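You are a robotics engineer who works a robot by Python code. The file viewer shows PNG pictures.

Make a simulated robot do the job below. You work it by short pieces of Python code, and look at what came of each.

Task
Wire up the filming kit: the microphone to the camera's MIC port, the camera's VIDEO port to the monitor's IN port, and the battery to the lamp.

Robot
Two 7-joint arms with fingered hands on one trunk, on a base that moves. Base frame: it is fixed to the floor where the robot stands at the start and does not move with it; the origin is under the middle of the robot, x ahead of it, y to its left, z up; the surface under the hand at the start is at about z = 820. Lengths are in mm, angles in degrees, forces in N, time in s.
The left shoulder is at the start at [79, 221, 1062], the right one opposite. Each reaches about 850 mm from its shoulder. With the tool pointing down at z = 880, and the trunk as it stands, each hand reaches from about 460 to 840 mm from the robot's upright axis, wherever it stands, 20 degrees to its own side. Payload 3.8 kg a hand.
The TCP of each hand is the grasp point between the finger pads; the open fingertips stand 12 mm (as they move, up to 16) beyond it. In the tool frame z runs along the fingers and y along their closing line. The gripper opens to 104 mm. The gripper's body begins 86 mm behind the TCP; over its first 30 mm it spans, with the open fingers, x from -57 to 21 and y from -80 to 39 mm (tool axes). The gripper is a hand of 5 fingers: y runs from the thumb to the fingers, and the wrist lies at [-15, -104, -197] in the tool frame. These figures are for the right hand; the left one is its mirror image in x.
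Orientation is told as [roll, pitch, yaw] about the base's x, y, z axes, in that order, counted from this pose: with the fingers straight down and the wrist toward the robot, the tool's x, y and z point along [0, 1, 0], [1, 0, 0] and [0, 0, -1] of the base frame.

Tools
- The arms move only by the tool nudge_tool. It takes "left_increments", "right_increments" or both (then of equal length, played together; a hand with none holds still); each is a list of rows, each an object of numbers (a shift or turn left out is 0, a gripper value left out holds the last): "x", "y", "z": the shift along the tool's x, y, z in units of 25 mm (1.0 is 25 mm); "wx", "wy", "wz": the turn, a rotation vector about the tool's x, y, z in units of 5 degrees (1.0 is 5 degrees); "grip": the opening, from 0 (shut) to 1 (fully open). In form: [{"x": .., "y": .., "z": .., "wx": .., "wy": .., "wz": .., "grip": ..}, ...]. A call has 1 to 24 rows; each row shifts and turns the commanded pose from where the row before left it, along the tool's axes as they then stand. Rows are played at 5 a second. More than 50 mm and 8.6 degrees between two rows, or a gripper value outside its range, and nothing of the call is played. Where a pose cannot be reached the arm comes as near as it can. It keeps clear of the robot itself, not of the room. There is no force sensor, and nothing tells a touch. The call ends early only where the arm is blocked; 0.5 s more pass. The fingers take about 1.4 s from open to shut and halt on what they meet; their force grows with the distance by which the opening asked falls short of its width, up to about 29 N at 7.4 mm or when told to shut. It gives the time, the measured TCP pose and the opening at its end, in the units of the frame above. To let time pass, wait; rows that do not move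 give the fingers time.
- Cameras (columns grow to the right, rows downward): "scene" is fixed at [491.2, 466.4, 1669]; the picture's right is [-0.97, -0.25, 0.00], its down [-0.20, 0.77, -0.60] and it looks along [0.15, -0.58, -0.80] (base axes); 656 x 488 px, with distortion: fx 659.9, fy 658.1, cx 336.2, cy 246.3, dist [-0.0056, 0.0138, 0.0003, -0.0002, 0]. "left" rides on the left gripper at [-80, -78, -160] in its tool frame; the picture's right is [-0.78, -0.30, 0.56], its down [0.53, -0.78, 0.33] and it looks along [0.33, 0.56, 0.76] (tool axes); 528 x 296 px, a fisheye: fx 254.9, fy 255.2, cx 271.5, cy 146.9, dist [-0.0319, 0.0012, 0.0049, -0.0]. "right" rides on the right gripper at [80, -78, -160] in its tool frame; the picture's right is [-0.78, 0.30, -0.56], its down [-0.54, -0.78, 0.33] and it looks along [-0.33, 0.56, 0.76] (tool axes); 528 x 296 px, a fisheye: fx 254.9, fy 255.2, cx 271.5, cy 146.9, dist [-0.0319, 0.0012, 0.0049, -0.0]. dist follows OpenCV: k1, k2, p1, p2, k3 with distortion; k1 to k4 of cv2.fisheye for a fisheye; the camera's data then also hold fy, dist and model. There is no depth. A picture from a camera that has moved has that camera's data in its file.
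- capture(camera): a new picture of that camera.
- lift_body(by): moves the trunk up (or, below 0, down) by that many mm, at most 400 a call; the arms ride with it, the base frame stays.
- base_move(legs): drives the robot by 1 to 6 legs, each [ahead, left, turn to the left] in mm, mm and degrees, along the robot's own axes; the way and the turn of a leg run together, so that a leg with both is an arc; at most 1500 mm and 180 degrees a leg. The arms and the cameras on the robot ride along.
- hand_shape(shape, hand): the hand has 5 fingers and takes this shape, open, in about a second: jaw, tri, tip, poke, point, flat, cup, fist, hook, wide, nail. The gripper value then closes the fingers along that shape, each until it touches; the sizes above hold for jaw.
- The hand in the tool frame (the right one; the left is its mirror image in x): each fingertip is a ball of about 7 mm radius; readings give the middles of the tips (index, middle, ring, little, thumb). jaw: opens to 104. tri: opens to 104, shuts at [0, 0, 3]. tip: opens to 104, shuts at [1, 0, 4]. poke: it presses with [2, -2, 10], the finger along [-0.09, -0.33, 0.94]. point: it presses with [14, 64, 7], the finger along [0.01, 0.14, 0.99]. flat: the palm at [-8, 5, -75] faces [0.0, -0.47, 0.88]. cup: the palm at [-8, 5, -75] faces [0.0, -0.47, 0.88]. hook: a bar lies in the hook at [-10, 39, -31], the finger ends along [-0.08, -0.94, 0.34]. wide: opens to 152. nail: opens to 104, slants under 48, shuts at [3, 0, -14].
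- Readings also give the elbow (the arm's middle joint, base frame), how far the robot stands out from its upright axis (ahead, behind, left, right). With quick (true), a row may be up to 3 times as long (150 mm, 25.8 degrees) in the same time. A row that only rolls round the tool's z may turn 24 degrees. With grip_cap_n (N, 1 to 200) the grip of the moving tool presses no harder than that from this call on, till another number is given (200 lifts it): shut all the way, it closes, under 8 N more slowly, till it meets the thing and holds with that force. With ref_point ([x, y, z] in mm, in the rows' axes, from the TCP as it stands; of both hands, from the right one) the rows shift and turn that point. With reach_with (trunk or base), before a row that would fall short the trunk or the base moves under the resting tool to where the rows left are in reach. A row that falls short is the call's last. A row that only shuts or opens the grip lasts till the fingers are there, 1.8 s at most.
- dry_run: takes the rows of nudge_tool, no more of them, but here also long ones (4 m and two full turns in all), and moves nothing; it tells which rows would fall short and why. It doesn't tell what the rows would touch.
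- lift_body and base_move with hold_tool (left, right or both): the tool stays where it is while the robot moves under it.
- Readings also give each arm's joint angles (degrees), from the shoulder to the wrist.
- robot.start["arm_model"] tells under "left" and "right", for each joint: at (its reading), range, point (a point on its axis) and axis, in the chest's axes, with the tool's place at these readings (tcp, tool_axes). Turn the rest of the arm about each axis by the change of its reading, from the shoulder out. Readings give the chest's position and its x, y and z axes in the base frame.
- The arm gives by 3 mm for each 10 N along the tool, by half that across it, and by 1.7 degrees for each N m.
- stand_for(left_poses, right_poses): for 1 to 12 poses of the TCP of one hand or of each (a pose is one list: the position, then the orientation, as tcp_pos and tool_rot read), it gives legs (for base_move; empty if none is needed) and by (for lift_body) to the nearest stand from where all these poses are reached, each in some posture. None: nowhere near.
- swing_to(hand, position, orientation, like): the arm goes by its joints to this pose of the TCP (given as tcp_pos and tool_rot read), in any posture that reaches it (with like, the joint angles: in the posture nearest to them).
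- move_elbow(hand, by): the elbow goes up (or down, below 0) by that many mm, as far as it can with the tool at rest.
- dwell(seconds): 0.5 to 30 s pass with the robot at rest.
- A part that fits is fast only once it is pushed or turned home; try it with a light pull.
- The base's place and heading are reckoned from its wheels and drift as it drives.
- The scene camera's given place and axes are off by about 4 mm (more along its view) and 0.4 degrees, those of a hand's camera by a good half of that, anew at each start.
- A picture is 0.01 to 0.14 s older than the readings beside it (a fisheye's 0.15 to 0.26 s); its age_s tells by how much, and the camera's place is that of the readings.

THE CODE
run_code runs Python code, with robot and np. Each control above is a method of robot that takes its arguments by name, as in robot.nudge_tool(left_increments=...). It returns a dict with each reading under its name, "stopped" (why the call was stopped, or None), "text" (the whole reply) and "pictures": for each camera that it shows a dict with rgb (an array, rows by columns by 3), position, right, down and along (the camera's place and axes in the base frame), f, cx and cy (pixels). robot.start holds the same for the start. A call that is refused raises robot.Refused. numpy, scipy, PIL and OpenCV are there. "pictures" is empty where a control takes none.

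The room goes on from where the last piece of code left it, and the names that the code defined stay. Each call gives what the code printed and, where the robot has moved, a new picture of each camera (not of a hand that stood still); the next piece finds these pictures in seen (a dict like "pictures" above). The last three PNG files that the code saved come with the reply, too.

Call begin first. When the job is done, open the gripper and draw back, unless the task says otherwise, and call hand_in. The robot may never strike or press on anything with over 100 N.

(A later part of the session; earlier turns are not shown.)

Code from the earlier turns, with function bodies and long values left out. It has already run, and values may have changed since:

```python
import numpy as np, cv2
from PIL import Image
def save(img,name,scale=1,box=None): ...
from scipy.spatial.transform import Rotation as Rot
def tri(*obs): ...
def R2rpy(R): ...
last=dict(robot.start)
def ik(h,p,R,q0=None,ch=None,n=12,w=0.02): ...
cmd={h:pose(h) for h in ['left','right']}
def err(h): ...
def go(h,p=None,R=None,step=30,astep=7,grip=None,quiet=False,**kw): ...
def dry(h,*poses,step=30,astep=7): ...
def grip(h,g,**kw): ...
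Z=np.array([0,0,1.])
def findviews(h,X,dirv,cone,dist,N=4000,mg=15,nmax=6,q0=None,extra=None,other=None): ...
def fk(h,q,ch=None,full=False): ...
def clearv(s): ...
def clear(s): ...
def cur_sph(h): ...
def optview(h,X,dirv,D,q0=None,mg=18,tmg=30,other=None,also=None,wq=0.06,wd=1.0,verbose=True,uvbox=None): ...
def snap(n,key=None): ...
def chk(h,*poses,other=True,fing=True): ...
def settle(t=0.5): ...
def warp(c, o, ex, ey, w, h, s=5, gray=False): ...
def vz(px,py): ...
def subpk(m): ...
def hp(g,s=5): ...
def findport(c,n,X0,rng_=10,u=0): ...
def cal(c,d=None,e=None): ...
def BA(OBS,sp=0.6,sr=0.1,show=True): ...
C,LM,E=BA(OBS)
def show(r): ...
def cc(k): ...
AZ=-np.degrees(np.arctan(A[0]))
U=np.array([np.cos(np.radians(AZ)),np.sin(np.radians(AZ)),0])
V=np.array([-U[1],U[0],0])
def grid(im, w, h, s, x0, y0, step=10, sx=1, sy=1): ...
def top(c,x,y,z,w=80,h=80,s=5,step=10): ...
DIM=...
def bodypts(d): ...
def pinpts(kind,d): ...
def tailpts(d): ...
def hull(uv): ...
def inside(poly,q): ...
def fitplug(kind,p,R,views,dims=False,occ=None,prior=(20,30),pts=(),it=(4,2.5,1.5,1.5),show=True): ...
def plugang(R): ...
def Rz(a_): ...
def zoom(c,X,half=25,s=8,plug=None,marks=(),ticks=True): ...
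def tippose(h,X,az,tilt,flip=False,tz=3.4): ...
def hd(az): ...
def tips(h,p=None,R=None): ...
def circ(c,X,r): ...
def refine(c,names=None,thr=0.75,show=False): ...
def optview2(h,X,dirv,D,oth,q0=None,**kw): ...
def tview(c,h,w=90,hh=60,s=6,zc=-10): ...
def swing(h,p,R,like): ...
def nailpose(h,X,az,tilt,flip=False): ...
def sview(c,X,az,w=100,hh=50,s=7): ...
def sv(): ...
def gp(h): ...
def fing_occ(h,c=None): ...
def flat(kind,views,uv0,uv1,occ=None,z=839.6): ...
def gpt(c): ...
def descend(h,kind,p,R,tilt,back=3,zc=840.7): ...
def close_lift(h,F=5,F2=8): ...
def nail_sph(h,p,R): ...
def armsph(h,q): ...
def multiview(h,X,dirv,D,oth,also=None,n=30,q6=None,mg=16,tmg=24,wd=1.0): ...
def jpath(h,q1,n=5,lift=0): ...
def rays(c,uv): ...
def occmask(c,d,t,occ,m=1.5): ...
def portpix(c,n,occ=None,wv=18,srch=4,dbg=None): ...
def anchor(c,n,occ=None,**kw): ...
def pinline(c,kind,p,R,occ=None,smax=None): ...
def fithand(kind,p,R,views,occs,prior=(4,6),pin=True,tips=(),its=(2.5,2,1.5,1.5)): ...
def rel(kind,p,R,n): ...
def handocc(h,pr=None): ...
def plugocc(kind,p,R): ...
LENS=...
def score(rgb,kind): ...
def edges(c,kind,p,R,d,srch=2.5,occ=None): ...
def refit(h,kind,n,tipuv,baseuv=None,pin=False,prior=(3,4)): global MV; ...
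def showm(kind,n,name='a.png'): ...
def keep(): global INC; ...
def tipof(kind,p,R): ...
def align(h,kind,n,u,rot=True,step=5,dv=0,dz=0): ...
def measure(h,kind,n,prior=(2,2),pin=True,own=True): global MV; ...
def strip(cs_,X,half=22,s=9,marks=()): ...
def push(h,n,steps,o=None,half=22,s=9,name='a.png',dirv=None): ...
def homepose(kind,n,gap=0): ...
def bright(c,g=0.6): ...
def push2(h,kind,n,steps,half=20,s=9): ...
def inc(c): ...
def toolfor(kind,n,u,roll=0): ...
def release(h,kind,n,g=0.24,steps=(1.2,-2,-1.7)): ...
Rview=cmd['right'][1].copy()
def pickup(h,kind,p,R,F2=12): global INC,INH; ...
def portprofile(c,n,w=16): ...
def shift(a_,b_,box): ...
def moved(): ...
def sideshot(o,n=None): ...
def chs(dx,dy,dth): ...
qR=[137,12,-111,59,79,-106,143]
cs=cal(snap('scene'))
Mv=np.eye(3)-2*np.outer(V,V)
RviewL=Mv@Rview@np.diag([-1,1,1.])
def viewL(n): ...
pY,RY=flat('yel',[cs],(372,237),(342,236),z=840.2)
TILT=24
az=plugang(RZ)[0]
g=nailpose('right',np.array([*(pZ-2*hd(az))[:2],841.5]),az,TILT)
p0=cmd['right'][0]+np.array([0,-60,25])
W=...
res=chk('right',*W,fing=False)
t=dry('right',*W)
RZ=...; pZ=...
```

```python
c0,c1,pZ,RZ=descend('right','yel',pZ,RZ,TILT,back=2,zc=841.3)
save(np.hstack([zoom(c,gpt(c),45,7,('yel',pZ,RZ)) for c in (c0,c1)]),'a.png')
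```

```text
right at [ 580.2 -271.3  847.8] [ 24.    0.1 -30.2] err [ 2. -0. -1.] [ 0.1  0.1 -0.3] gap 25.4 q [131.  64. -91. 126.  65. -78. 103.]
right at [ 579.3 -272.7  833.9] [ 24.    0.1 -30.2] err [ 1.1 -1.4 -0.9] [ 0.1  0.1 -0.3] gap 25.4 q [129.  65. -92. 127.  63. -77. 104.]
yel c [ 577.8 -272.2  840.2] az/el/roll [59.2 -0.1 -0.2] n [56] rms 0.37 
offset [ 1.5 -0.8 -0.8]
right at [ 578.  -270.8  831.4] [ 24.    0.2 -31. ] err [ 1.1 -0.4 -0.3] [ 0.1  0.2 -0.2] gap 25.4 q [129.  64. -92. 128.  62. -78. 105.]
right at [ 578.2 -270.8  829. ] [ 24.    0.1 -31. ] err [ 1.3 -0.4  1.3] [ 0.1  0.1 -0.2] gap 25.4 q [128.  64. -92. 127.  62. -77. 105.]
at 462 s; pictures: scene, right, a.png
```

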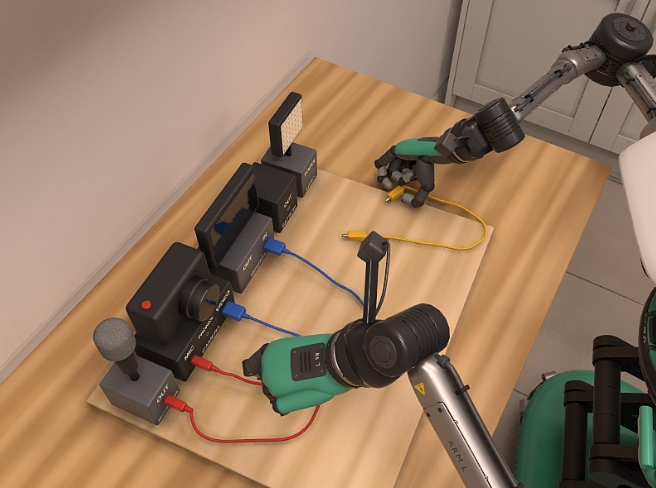

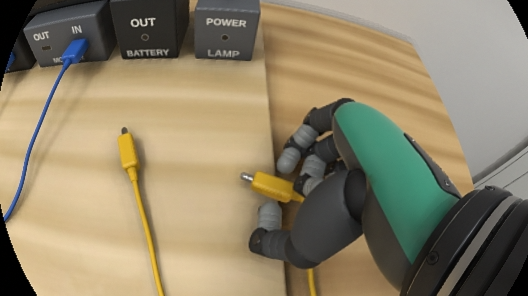

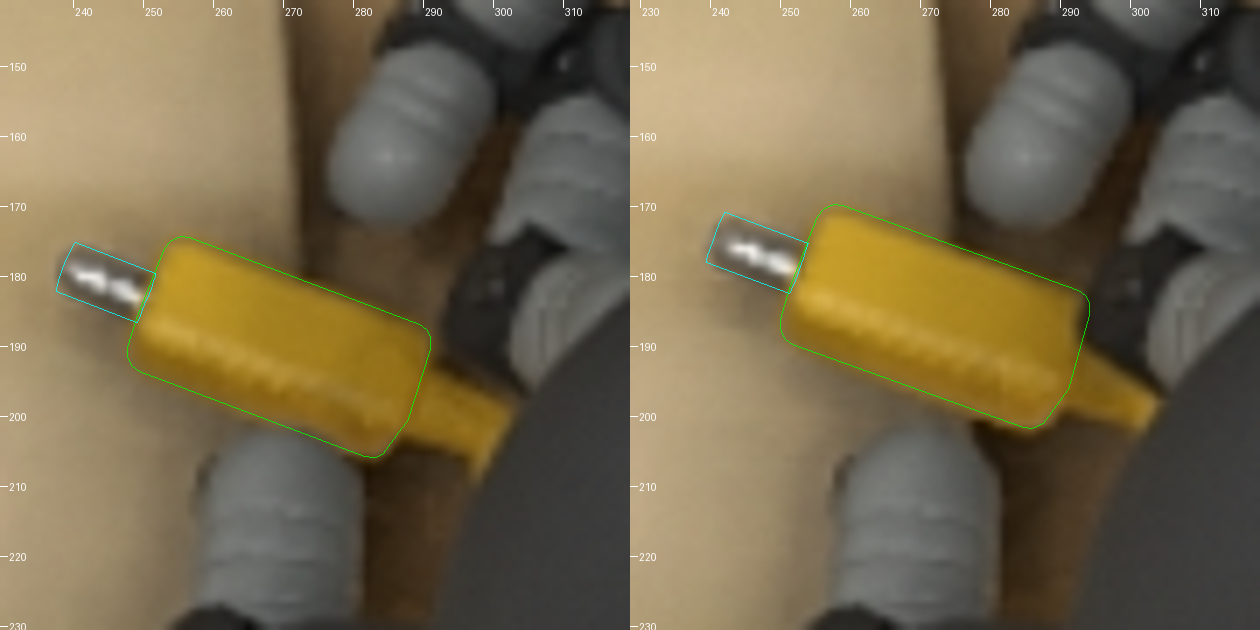

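```python
c1,c2=pickup('right','yel',pZ,RZ)
```

```text
right gap 8.0 [[3.6, 10.5, -12.3], [-8.4, -3.4, -52.1], [-25.3, -6.2, -59.4], [-35.9, -8.7, -65.8], [3.0, -13.7, -14.3]]
right at [ 577.1 -269.2  839.5] [ 24.1   0.3 -31. ] err [0.2 1.2 1.8] [ 0.2  0.2 -0.2] gap 7.5 q [129.  64. -91. 127.  63. -78. 105.]
right gap 7.4 [[3.6, 10.5, -12.3], [-8.5, -1.4, -58.5], [-25.7, -4.4, -64.5], [-37.0, -5.0, -70.4], [3.0, -13.7, -14.3]]
yel c [ 576.6 -271.2  840.2] az/el/roll [64.  -0.  -0.3] n [40] rms 0.33
at 467 s; pictures: scene, right, a.png
```

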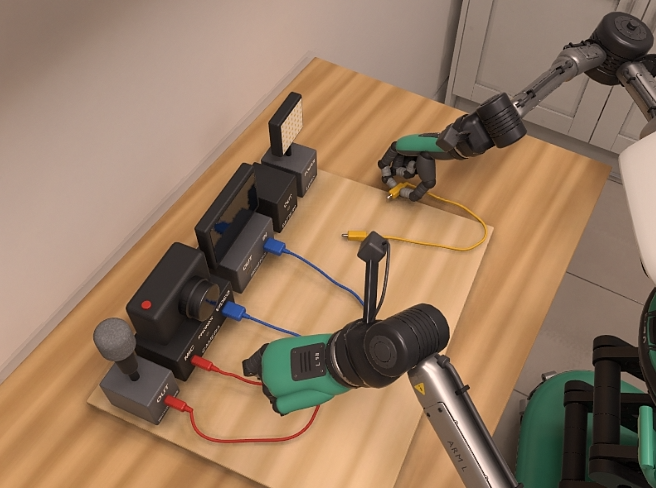

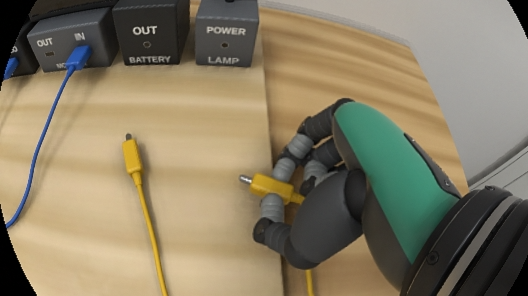

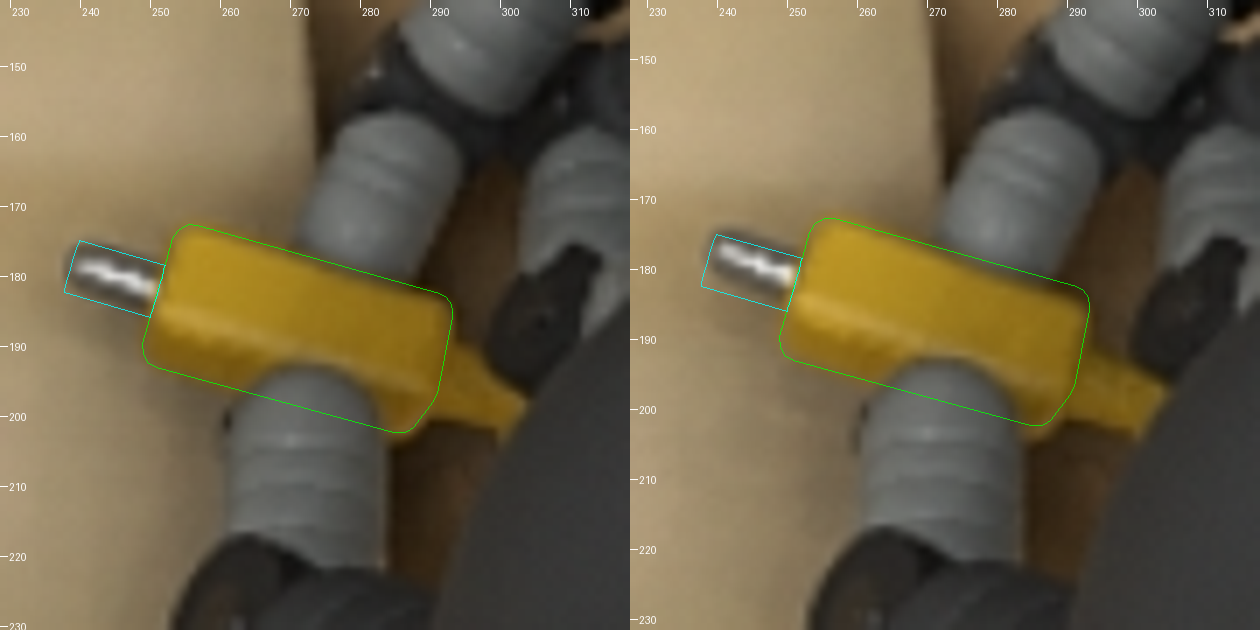

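```python
W=[(cmd['right'][0]+24*Z,cmd['right'][1]),toolfor('yel','lamp',-28)]
res=chk('right',*W,toolfor('yel','lamp',14),fing=False); print(dry('right',*W,toolfor('yel','lamp',14)))
for w in W:
    if not go('right',*w,step=9,astep=4): break
grip('right',0.0,grip_cap_n=24); settle(2)
pv,Rv=viewL('lamp'); v0=(pv+200*V+25*Z,Rv); q1=ik('left',*v0,q0=[123,60,-88,89,148,-67,129])[0]; print(q1)
WL=jpath('left',q1[0],4)+[(pv+60*V,Rv),(pv,Rv)]
res=chk('left',*WL); print(dry('left',*WL))
```

```text
seg table/dev/other [ 18. 106. 257.] ikerr 0.0 jmargin 17 q [130.  63. -88. 126.  66. -81. 103.]
  seg table/dev/other [ 20.  44. 154.] ikerr 0.0 jmargin 3 q [ 137.   15. -108.   74.   80. -112.  161.]
  seg table/dev/other [ 20.   2. 162.] ikerr 0.0 jmargin 6 q [ 137.    9. -113.   59.   81. -107.  153.]
every row is in reach
right fingertips at the last pose, as now bent (base frame): [[707.0, -265.0, 866.0], [682.0, -246.0, 903.0], [665.0, -240.0, 902.0], [653.0, -236.0, 902.0], [713.0, -241.0, 868.0]]
right at [ 578.  -270.3  862.2] [ 24.    0.2 -31. ] err [1.1 0.1 0.5] [ 0.1  0.2 -0.2] gap 7.3 q [131.  63. -88. 126.  66. -81. 103.]
right at [ 670.1 -247.7  853.1] [  24.2    0.6 -104.1] err [-0.   0.2  1. ] [ 0.1 -0.2  0.1] gap 7.3 q [ 136.   15. -108.   73.   79. -112.  161.]
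right gap 6.4 [[3.7, 10.2, -12.4], [-8.6, -1.9, -59.4], [-25.7, -4.4, -64.5], [-37.0, -5.0, -70.4], [3.0, -13.7, -14.3]]
(array([122.1,  54.2, -84. ,  65.6, 149.5, -96. , 115.5]), np.float64(0.013197372190186763), np.float64(14.54336332420354))
  seg table/dev/other [ 77. 129. 161.] ikerr 0.0 jmargin 29 q [135.  60. -86.  93.  98. -86.  79.]
  seg table/dev/other [ 68. 135. 174.] ikerr 0.0 jmargin 25 q [130.  58. -84.  84. 114. -90.  91.]
  seg table/dev/other [ 68.  97. 160.] ikerr 0.0 jmargin 22 q [124.  56. -81.  75. 131. -93. 104.]
  seg table/dev/other [ 59.  83. 159.] ikerr 0.0 jmargin 18 q [117.  54. -76.  66. 145. -97. 118.]
  seg table/dev/other [33. 56. 48.] ikerr 0.0 jmargin 20 q [109.  49. -70.  85. 139. -79. 130.]
  seg table/dev/other [29. 53. 15.] ikerr 0.0 jmargin 27 q [108.  44. -69.  88. 135. -73. 136.]
every row is in reach
left fingertips at the last pose, as now bent (base frame): [[577.0, -92.0, 910.0], [574.0, -56.0, 936.0], [560.0, -47.0, 942.0], [549.0, -39.0, 944.0], [588.0, -87.0, 958.0]]
at 475 s; pictures: scene, right
```

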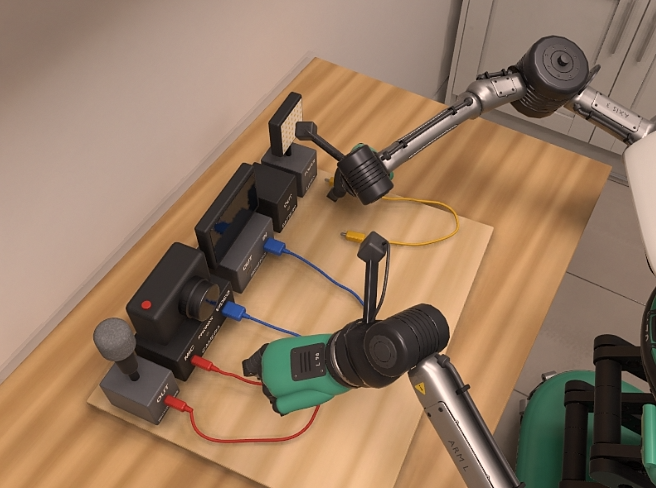

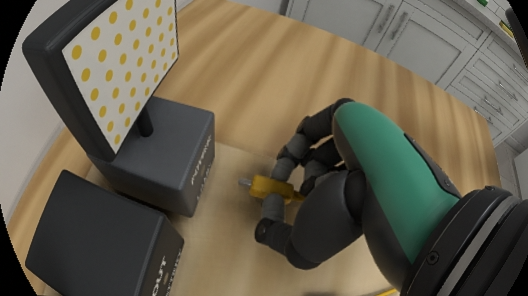

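```python
for w in WL:
    if not go('left',w[0]+5*Z,w[1],step=20,astep=6): break
    print('   elbow',last['left_elbow'])
settle(); pp,RR,t=measure('right','yel','lamp',prior=(3,4),pin=False)
```

```text
left at [609.8 121.8 933.5] [-26.5  24.9  29.1] err [ 0.9  2.3 -1.5] [-0.1 -0.  -0.1] gap 33.2 q [136.  60. -87.  93.  99. -86.  78.]
   elbow [278.5, 351.4, 1006.6]
left at [602.6 104.2 931.1] [-32.2  50.7  37.4] err [0.5 3.6 0.2] [ 0.1  0.1 -0.1] gap 33.2 q [132.  58. -87.  84. 116. -89.  91.]
   elbow [288.4, 347.1, 1000.3]
left at [603.   90.8 944.1] [-26.8  76.7  52.9] err [0.  1.2 0.9] [-0.1  0.2 -0. ] gap 33.2 q [126.  56. -84.  75. 132. -93. 104.]
   elbow [301.4, 341.4, 988.3]
left at [613.8  92.8 965. ] [ 116.9   76.8 -156.7] err [ 1.3  0.5 -0.3] [ 0.  -0.1 -0.3] gap 33.2 q [123.  54. -84.  65. 150. -96. 116.]
   elbow [309.1, 335.0, 974.4]
left at [589.7 -44.4 941.3] [ 116.8   76.8 -156.8] err [-0.4  1.5  1. ] [ 0.  -0.1 -0.3] gap 33.2 q [118.  50. -82.  85. 146. -76. 126.]
   elbow [325.8, 322.0, 961.9]
left at [ 579.9 -104.   939.8] [ 117.    76.8 -156.6] err [-0.6  1.1 -0.5] [-0.  -0.1 -0.3] gap 33.2 q [118.  45. -82.  88. 144. -69. 131.]
   elbow [342.6, 304.7, 962.0]
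  anchor right [1.17, 3.49] 0.86
  anchor left [0.8, -1.82] 0.95
  fit n [29, 3] [0, 0] rms 0.64
  tip u,v,z [-26.51, -6.34, -1.31]  yaw/pitch/roll [-9.2, -1.7, 5.9]
  in-hand image shift of tip [1.11, -3.79]
at 484 s; pictures: scene, left, a.png
```

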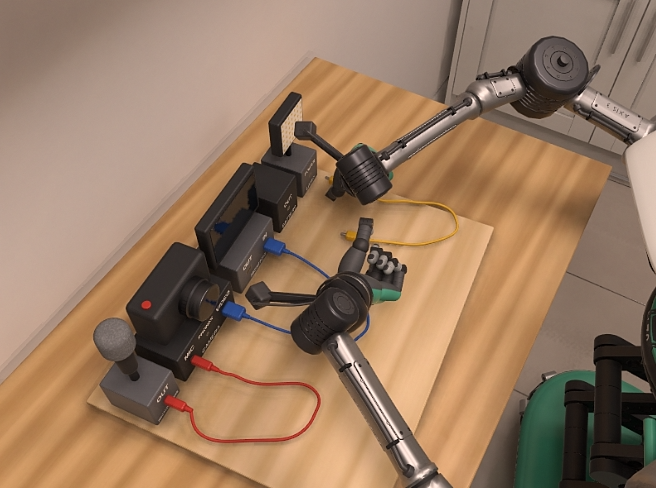

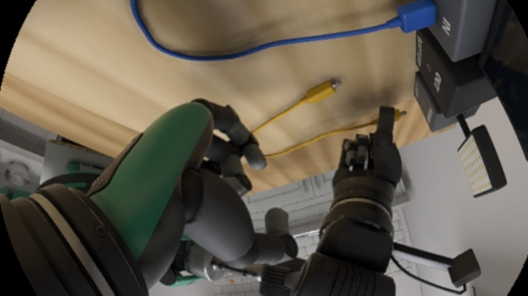

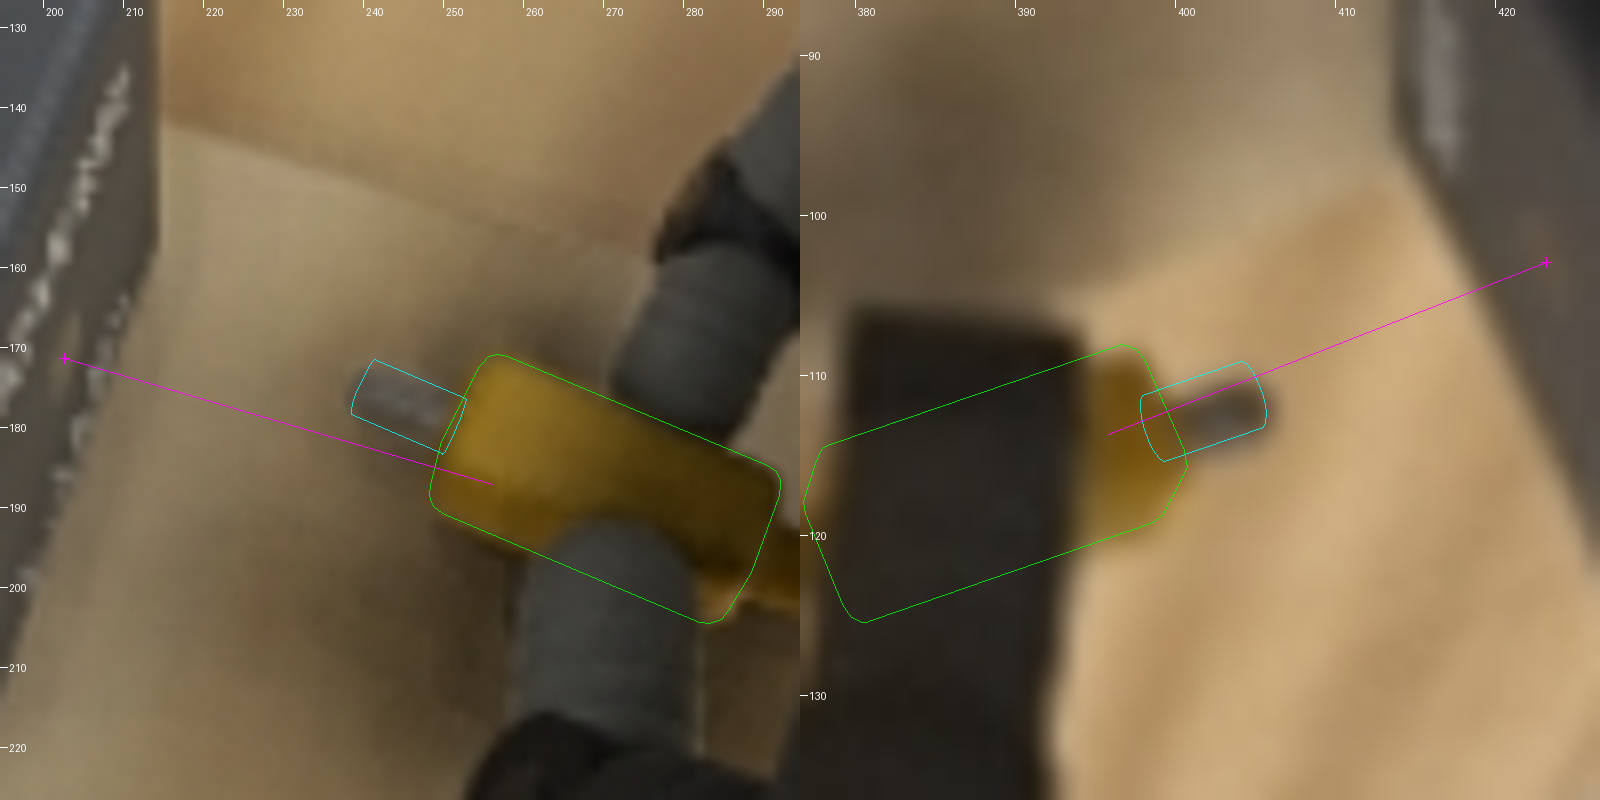

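```python
def refit2(h,kind,n,tipuv,pin=False,prior=(3,3)):
    global MV
    vs,p0,Ra=MV; d=DIM[kind]; loc=[d['L']/2+d['pl'],0,0]
    X,e=tri(*zip(vs,tipuv)); t=X-LM[n]; print('  picked tip',np.round([t@U,t@V,t[2]],2).tolist(),e); p0=X-Ra@np.array(loc)
    tips=[(i,loc,np.array(u)) for i,u in enumerate(tipuv)]
    pp,RR=fithand(kind,p0,Ra,vs,[np.vstack([handocc(h),LENS])]*2,prior,pin=pin,tips=tips); MV=(vs,pp,RR); t=rel(kind,pp,RR,n); showm(kind,n); return pp,RR,t
DIM['yel'].update(W=12,H=12,pl=9.5)
pp,RR,t=refit2('right','yel','lamp',[(238.9,174.7),(405.5,112.0)],pin=True)
```

```text
picked tip [-25.96, -5.52, 0.42] [array([0.3, 0. ]), array([ 0.1, -0.1])]
  fit n [30, 2] [5, 5] rms 0.75
  tip u,v,z [-25.9, -5.79, 0.12]  yaw/pitch/roll [-8.9, -1.6, 9.7]
at 484 s; pictures: a.png
```

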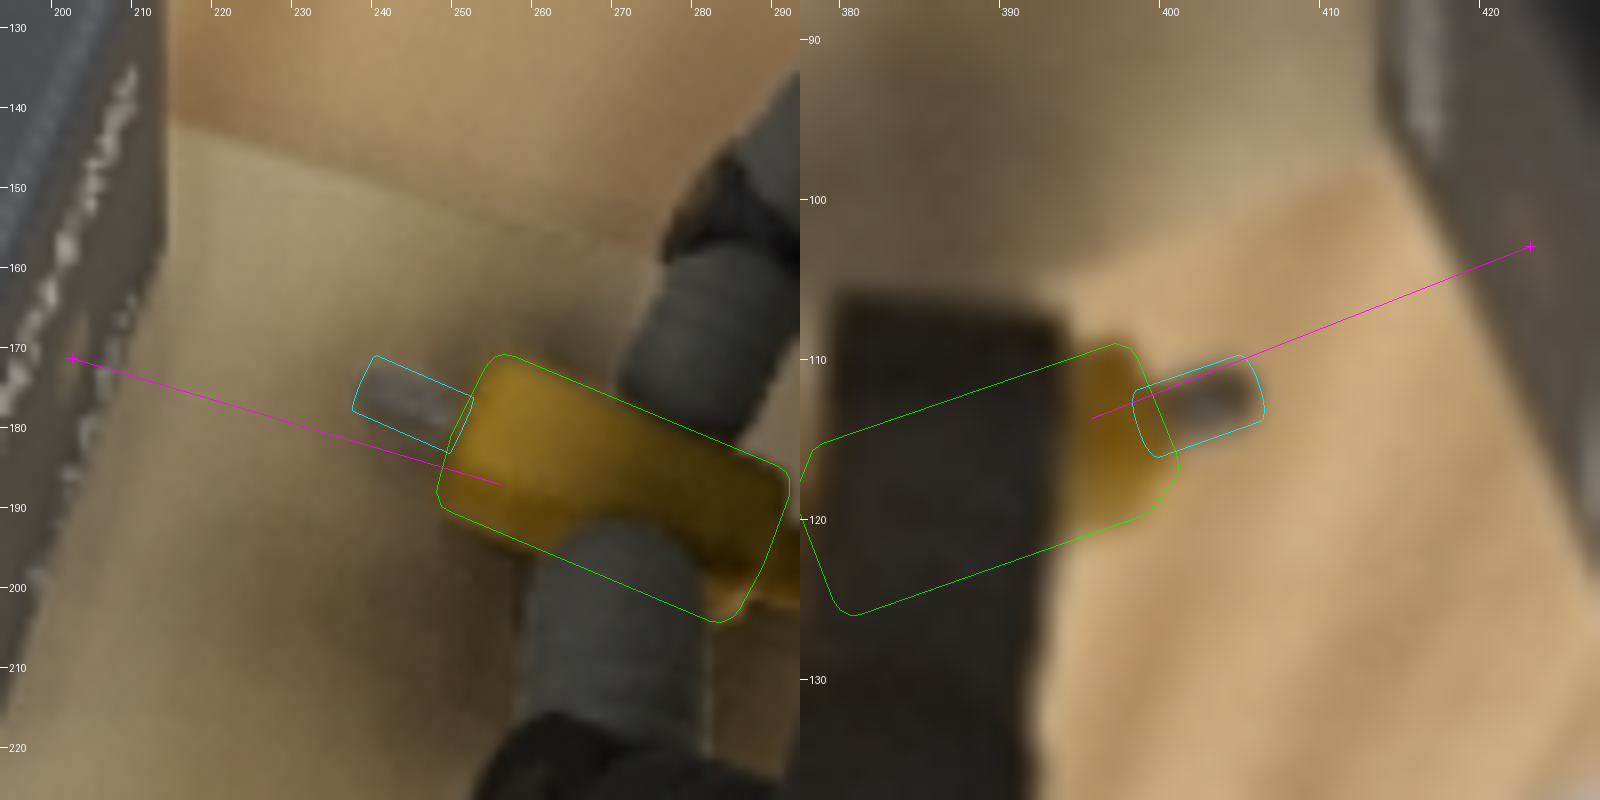

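```python
keep(); align('right','yel','lamp',-19); pp,RR,t=measure('right','yel','lamp',pin=True); portprofile(MV[0][0],'lamp',10)
vs=MV[0]; lab=np.array([LM['lamp']+V*a_+Z*b_ for a_,b_ in [(19.5,15),(19.5,22.5),(-19.5,22.5),(-19.5,15),(19.5,15)]]); ring=np.array([LM['lamp']+4*(V*np.cos(t)+Z*np.sin(t)) for t in np.linspace(0,6.29,20)])
save(np.hstack([zoom(bright(c,.8),LM['lamp']+10*Z,30,12,None,[lab,ring]) for c in vs]),'b.png')
```

```text
right at [ 678.2 -248.2  851.6] [ 25.5   0.6 -95.5] err [ 1.1 -1.1  0.3] [ 0.1  0.1 -0.2] gap 6.3 q [ 136.   18. -110.   78.   76. -105.  157.]
  anchor right [0.3, 3.59] 0.89
  anchor left [0.45, -1.52] 0.95
  fit n [35, 8] [5, 4] rms 0.71
  tip u,v,z [-18.43, 0.07, -0.17]  yaw/pitch/roll [0.0, 0.2, 11.3]
  in-hand image shift of tip [-0.09, -0.17]
  port ends v -4.75 4.0 centre -0.375 contrast 28.2
[ 85.  85.  86.  86.  88.  97. 104. 110. 112. 114. 114. 117. 118. 108. 100.  92.  90.  90.  87.  87.  87.]
at 486 s; pictures: scene, right, a.png, b.png
```

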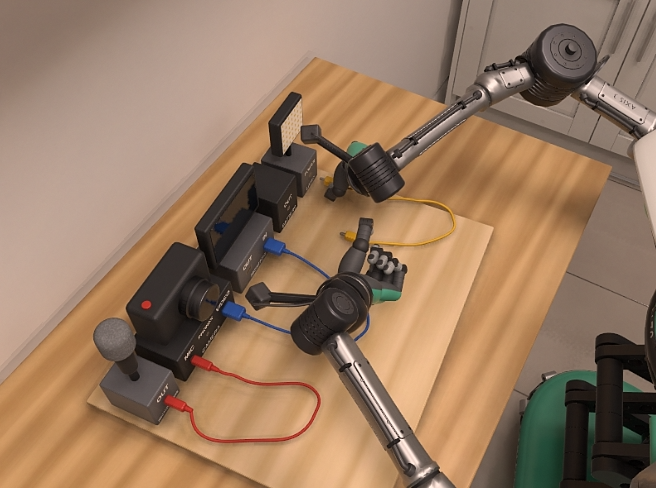

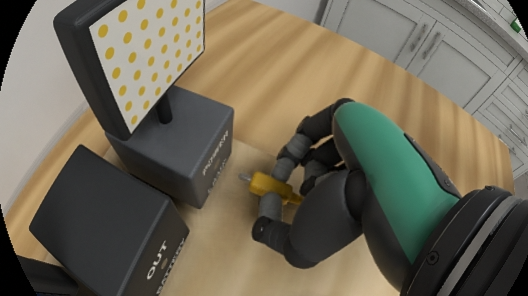

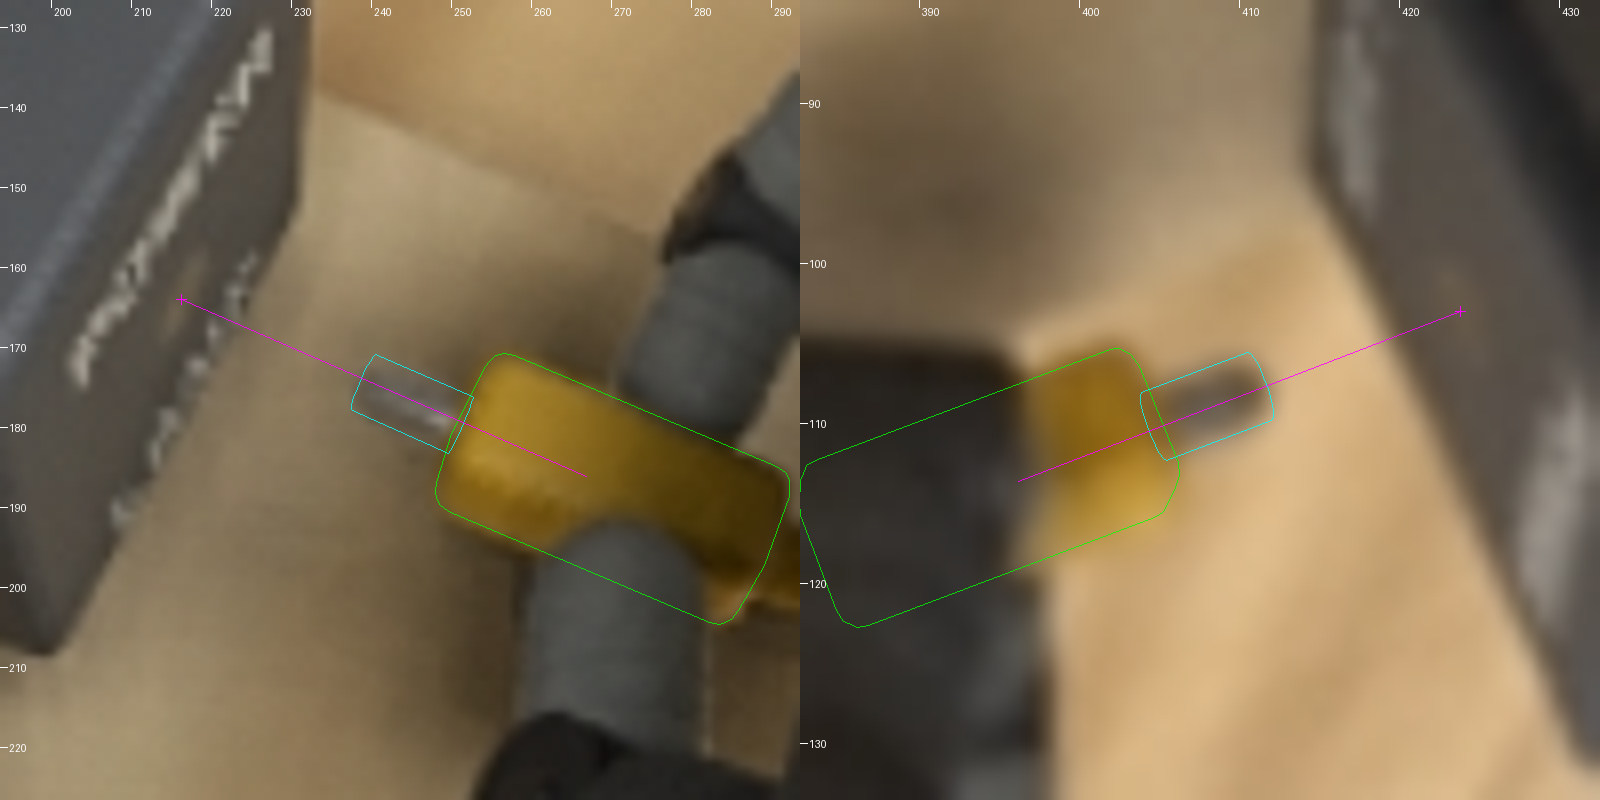

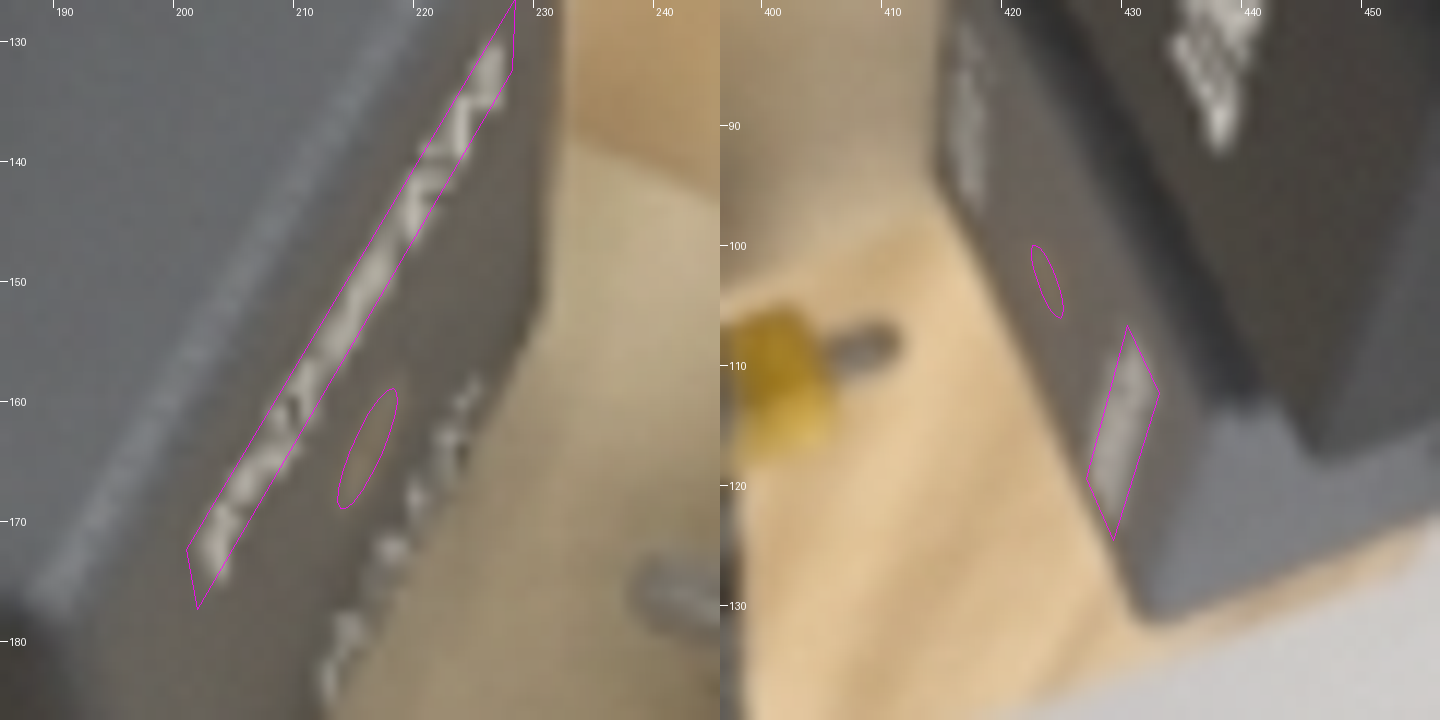

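```python
SIDEREF=LM['lamp']+20*Z
go('right',cmd['right'][0]+10*U-0.4*V+0.1*Z,step=3); settle(.6); pp,RR,t=measure('right','yel','lamp'); d=portprofile(MV[0][0],'lamp',10); Image.open('a.png').save('b.png')
if abs(t[0][1]-d)<1 and abs(t[0][2])<1:
    go('right',cmd['right'][0]+3*U-0.6*(t[0][1]-d/2)*V-0.6*t[0][2]*Z,step=2)
    push2('right','yel','lamp',[3,3,2.5,2.5])
```

```text
right at [ 689.3 -248.   853.3] [ 25.5   0.6 -95.6] err [2.3 1.1 1.9] [ 0.1  0.1 -0.3] gap 6.3 q [ 136.   17. -110.   75.   76. -104.  155.]
  anchor right [-0.36, 1.63] 0.84
  anchor left [0.5, -1.52] 0.93
  fit n [33, 6] [5, 5] rms 0.6
  tip u,v,z [-7.75, 0.5, 0.38]  yaw/pitch/roll [0.8, -0.2, 10.5]
  in-hand image shift of tip [-0.28, 0.5]
  port ends v -3.25 3.5 centre 0.125 contrast 36.8
[ 82.  82.  82.  82.  82.  87.  95. 104. 111. 118. 121. 120. 119. 108.  91.  85.  83.  82.  83.  82.  81.]
right at [ 691.  -251.1  853.4] [ 25.5   0.6 -95.6] err [ 1.1 -1.2  2.3] [ 0.1  0.1 -0.3] gap 6.3 q [ 136.   16. -110.   74.   76. -104.  154.]
step 3 err u,v,z [ 1.2 -0.1  1.5] rot [ 0.1  0.1 -0.3] gap 6.3 [3.7, 10.2, -12.4] [4.4, -13.9, -13.9]
step 3 err u,v,z [ 1.  -0.4  2.6] rot [ 0.2  0.1 -0.3] gap 6.3 [3.7, 10.2, -12.4] [4.4, -13.9, -13.9]
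step 2.5 err u,v,z [-0.  -0.2  1.8] rot [ 0.1  0.2 -0.4] gap 6.3 [3.7, 10.2, -12.4] [2.8, -12.4, -14.2]
step 2.5 err u,v,z [-1.2 -1.2  1.4] rot [ 0.1  0.2 -0.3] gap 6.3 [3.7, 10.2, -12.4] [2.8, -12.4, -14.2]
at 494 s; pictures: scene, right, b.png, a.png
```

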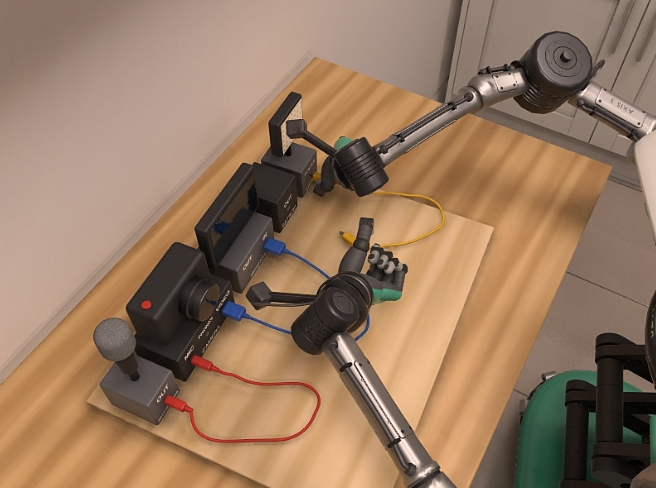

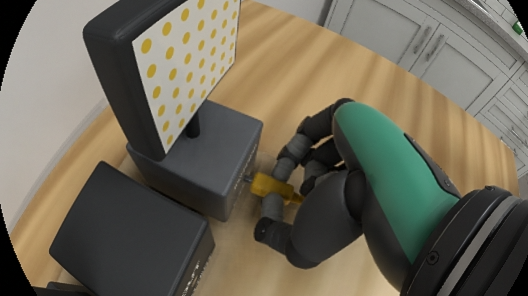

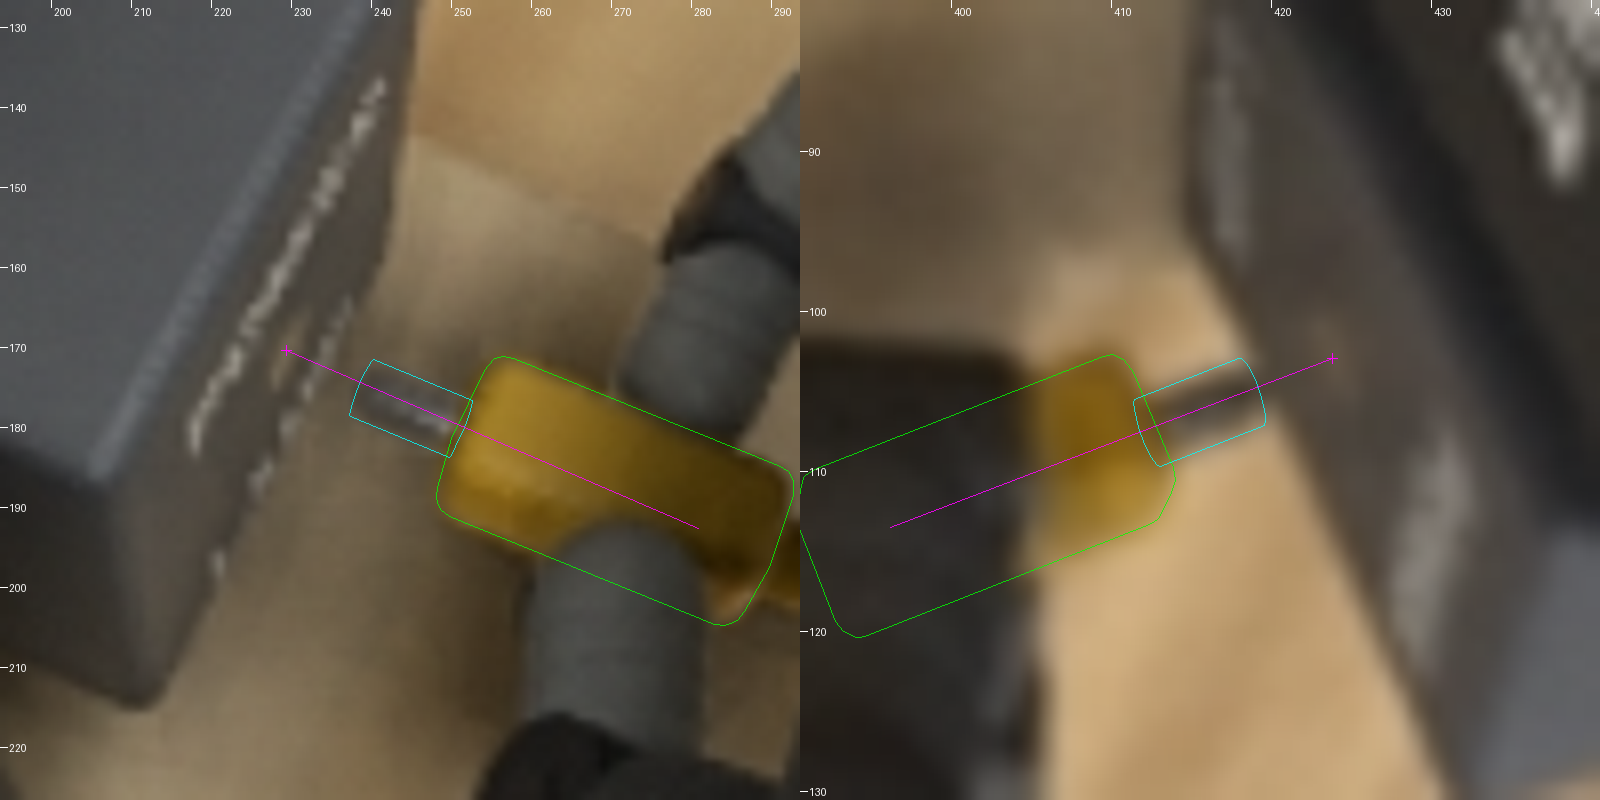

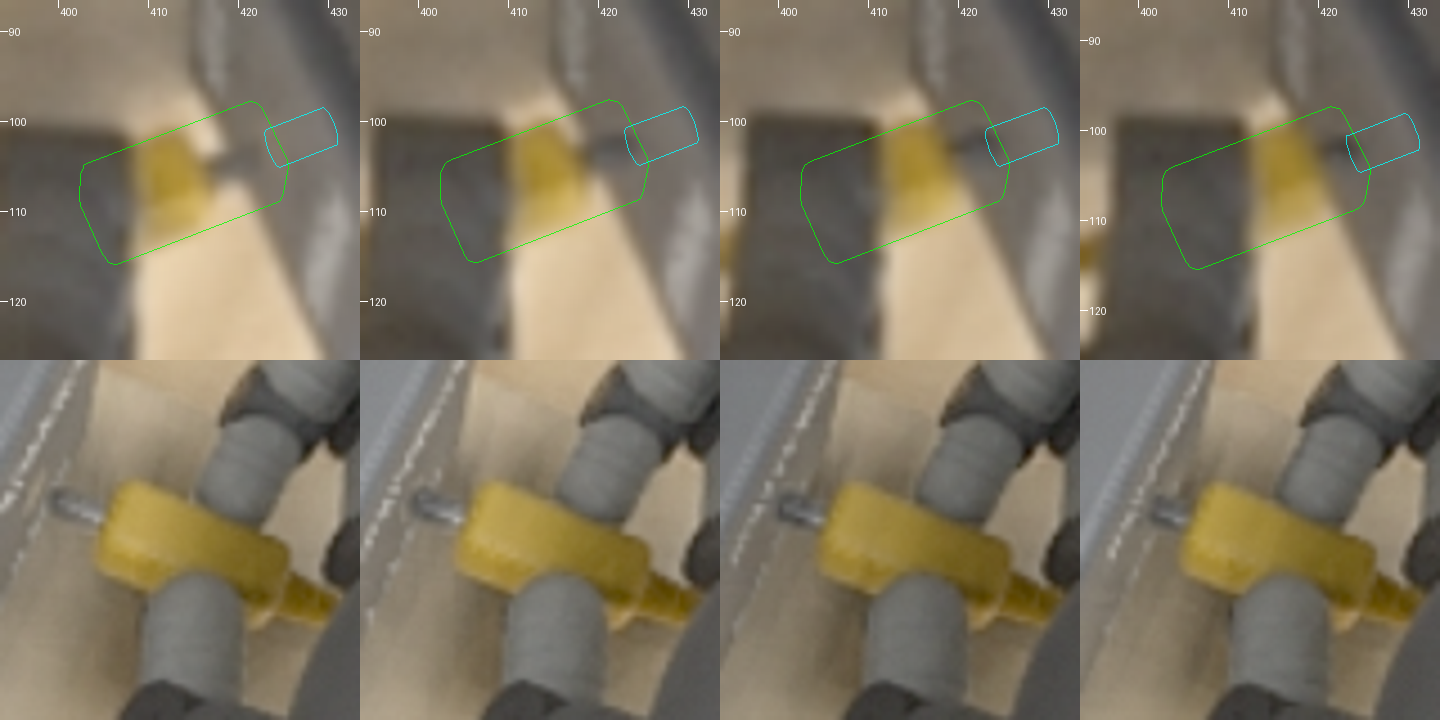

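```python
push2('right','yel','lamp',[2,2,1.5,1.5])
```

```text
step 2 err u,v,z [-2.  -0.5  1. ] rot [ 0.1  0.2 -0.3] gap 6.3 [3.7, 10.2, -12.4] [2.6, -12.7, -13.8]
step 2 err u,v,z [-2.9 -1.   1.4] rot [ 0.1  0.2 -0.3] gap 6.3 [3.7, 10.2, -12.4] [2.6, -12.7, -13.8]
step 1.5 err u,v,z [-3.9 -1.2  1.9] rot [ 0.   0.3 -0.4] gap 6.3 [3.7, 10.2, -12.4] [2.6, -12.7, -13.8]
step 1.5 err u,v,z [-3.6  0.1  0.8] rot [ 0.2  0.2 -0.5] gap 6.3 [3.7, 10.2, -12.4] [1.2, -12.8, -13.8]
at 498 s; pictures: scene, right, a.png
```

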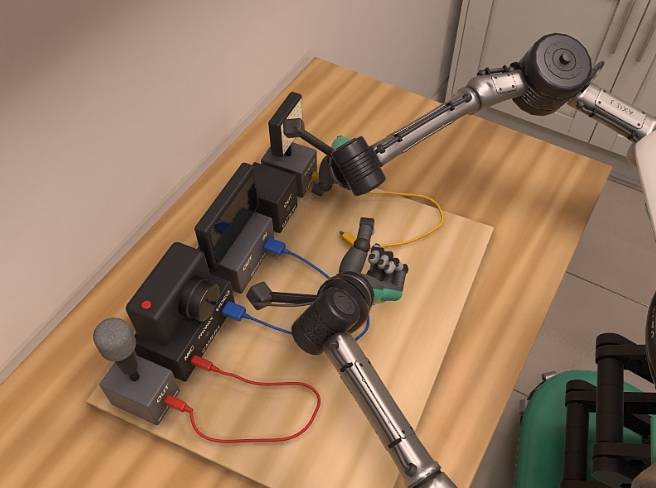

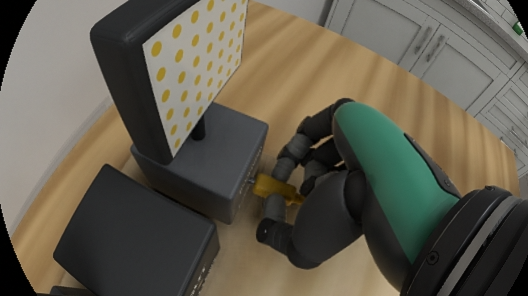

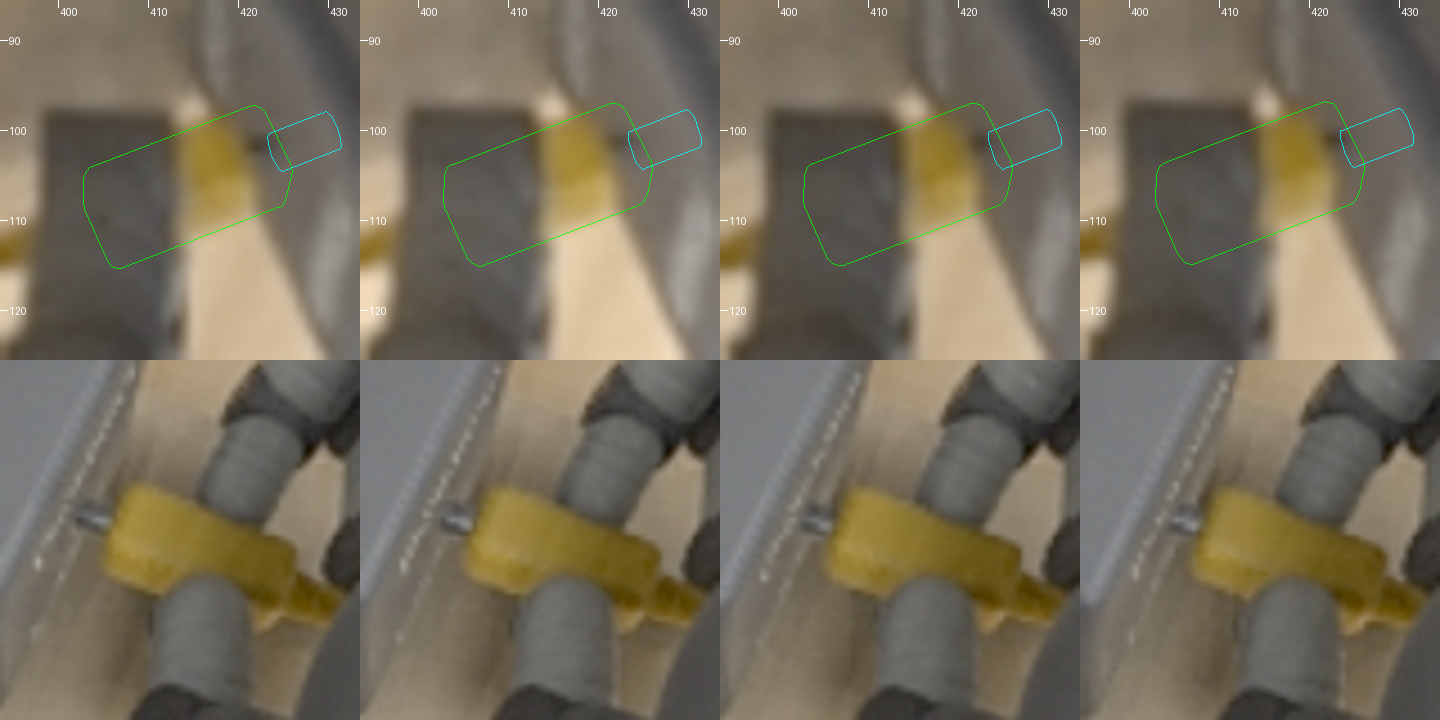

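```python
grip('right',0.0,grip_cap_n=29)
push2('right','yel','lamp',[0,1.5,1.5]); moved()
```

```text
right gap 6.3 [[3.7, 10.2, -12.4], [-8.6, -1.9, -59.4], [-25.7, -4.4, -64.5], [-37.0, -5.0, -70.4], [1.2, -12.8, -13.8]]
step 0 err u,v,z [-3.4  0.3  1.9] rot [ 0.2  0.2 -0.5] gap 6.1 [2.4, 10.0, -13.7] [1.2, -12.8, -13.8]
step 1.5 err u,v,z [-3.9  0.4  1.5] rot [ 0.2  0.2 -0.5] gap 6.1 [2.4, 10.0, -13.7] [1.2, -12.8, -13.8]
step 1.5 err u,v,z [-3.5  0.4  1.9] rot [ 0.2  0.2 -0.4] gap 6.1 [2.4, 10.0, -13.7] [2.9, -13.0, -13.7]
{'redbtn': (np.float64(-0.06), np.float64(-0.04), 1.0), 'michead': (np.float64(-0.06), np.float64(-0.01), 1.0), 'camtop': (np.float64(-0.05), np.float64(-0.03), 1.0), 'boardcorner': (np.float64(-0.04), np.float64(-0.0), 1.0), 'lamp': (np.float64(2.75), np.float64(-4.0), -1.0), 'table': (np.float64(0.0), np.float64(0.01), 1.0), 'montop': (np.float64(-0.03), np.float64(-0.04), 0.98)}
at 501 s; pictures: scene, right, a.png
```

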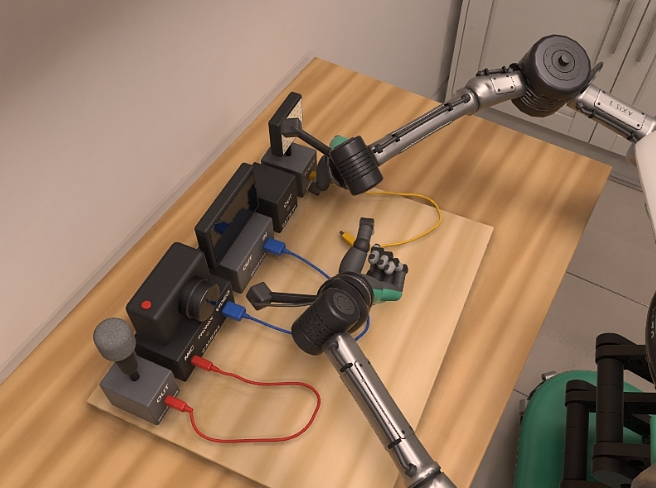

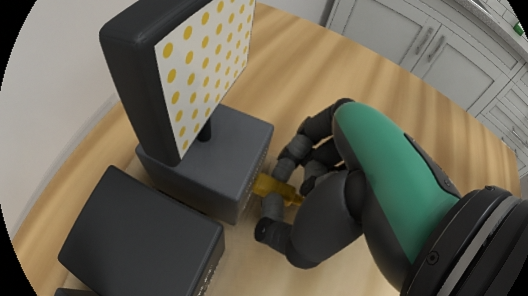

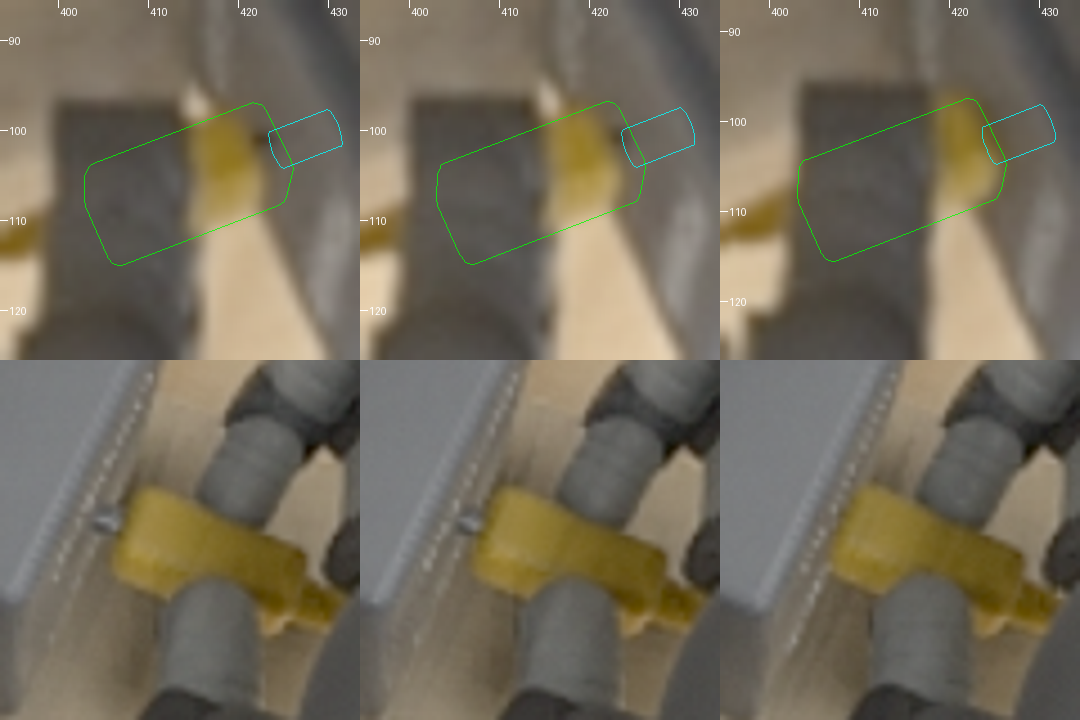

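```python
import inspect
print(err('right'))
```

```text
(array([-3.4,  0.9,  1.9]), array([ 0.2,  0.2, -0.4]))
at 501 s; pictures: none, as the robot has not moved
```

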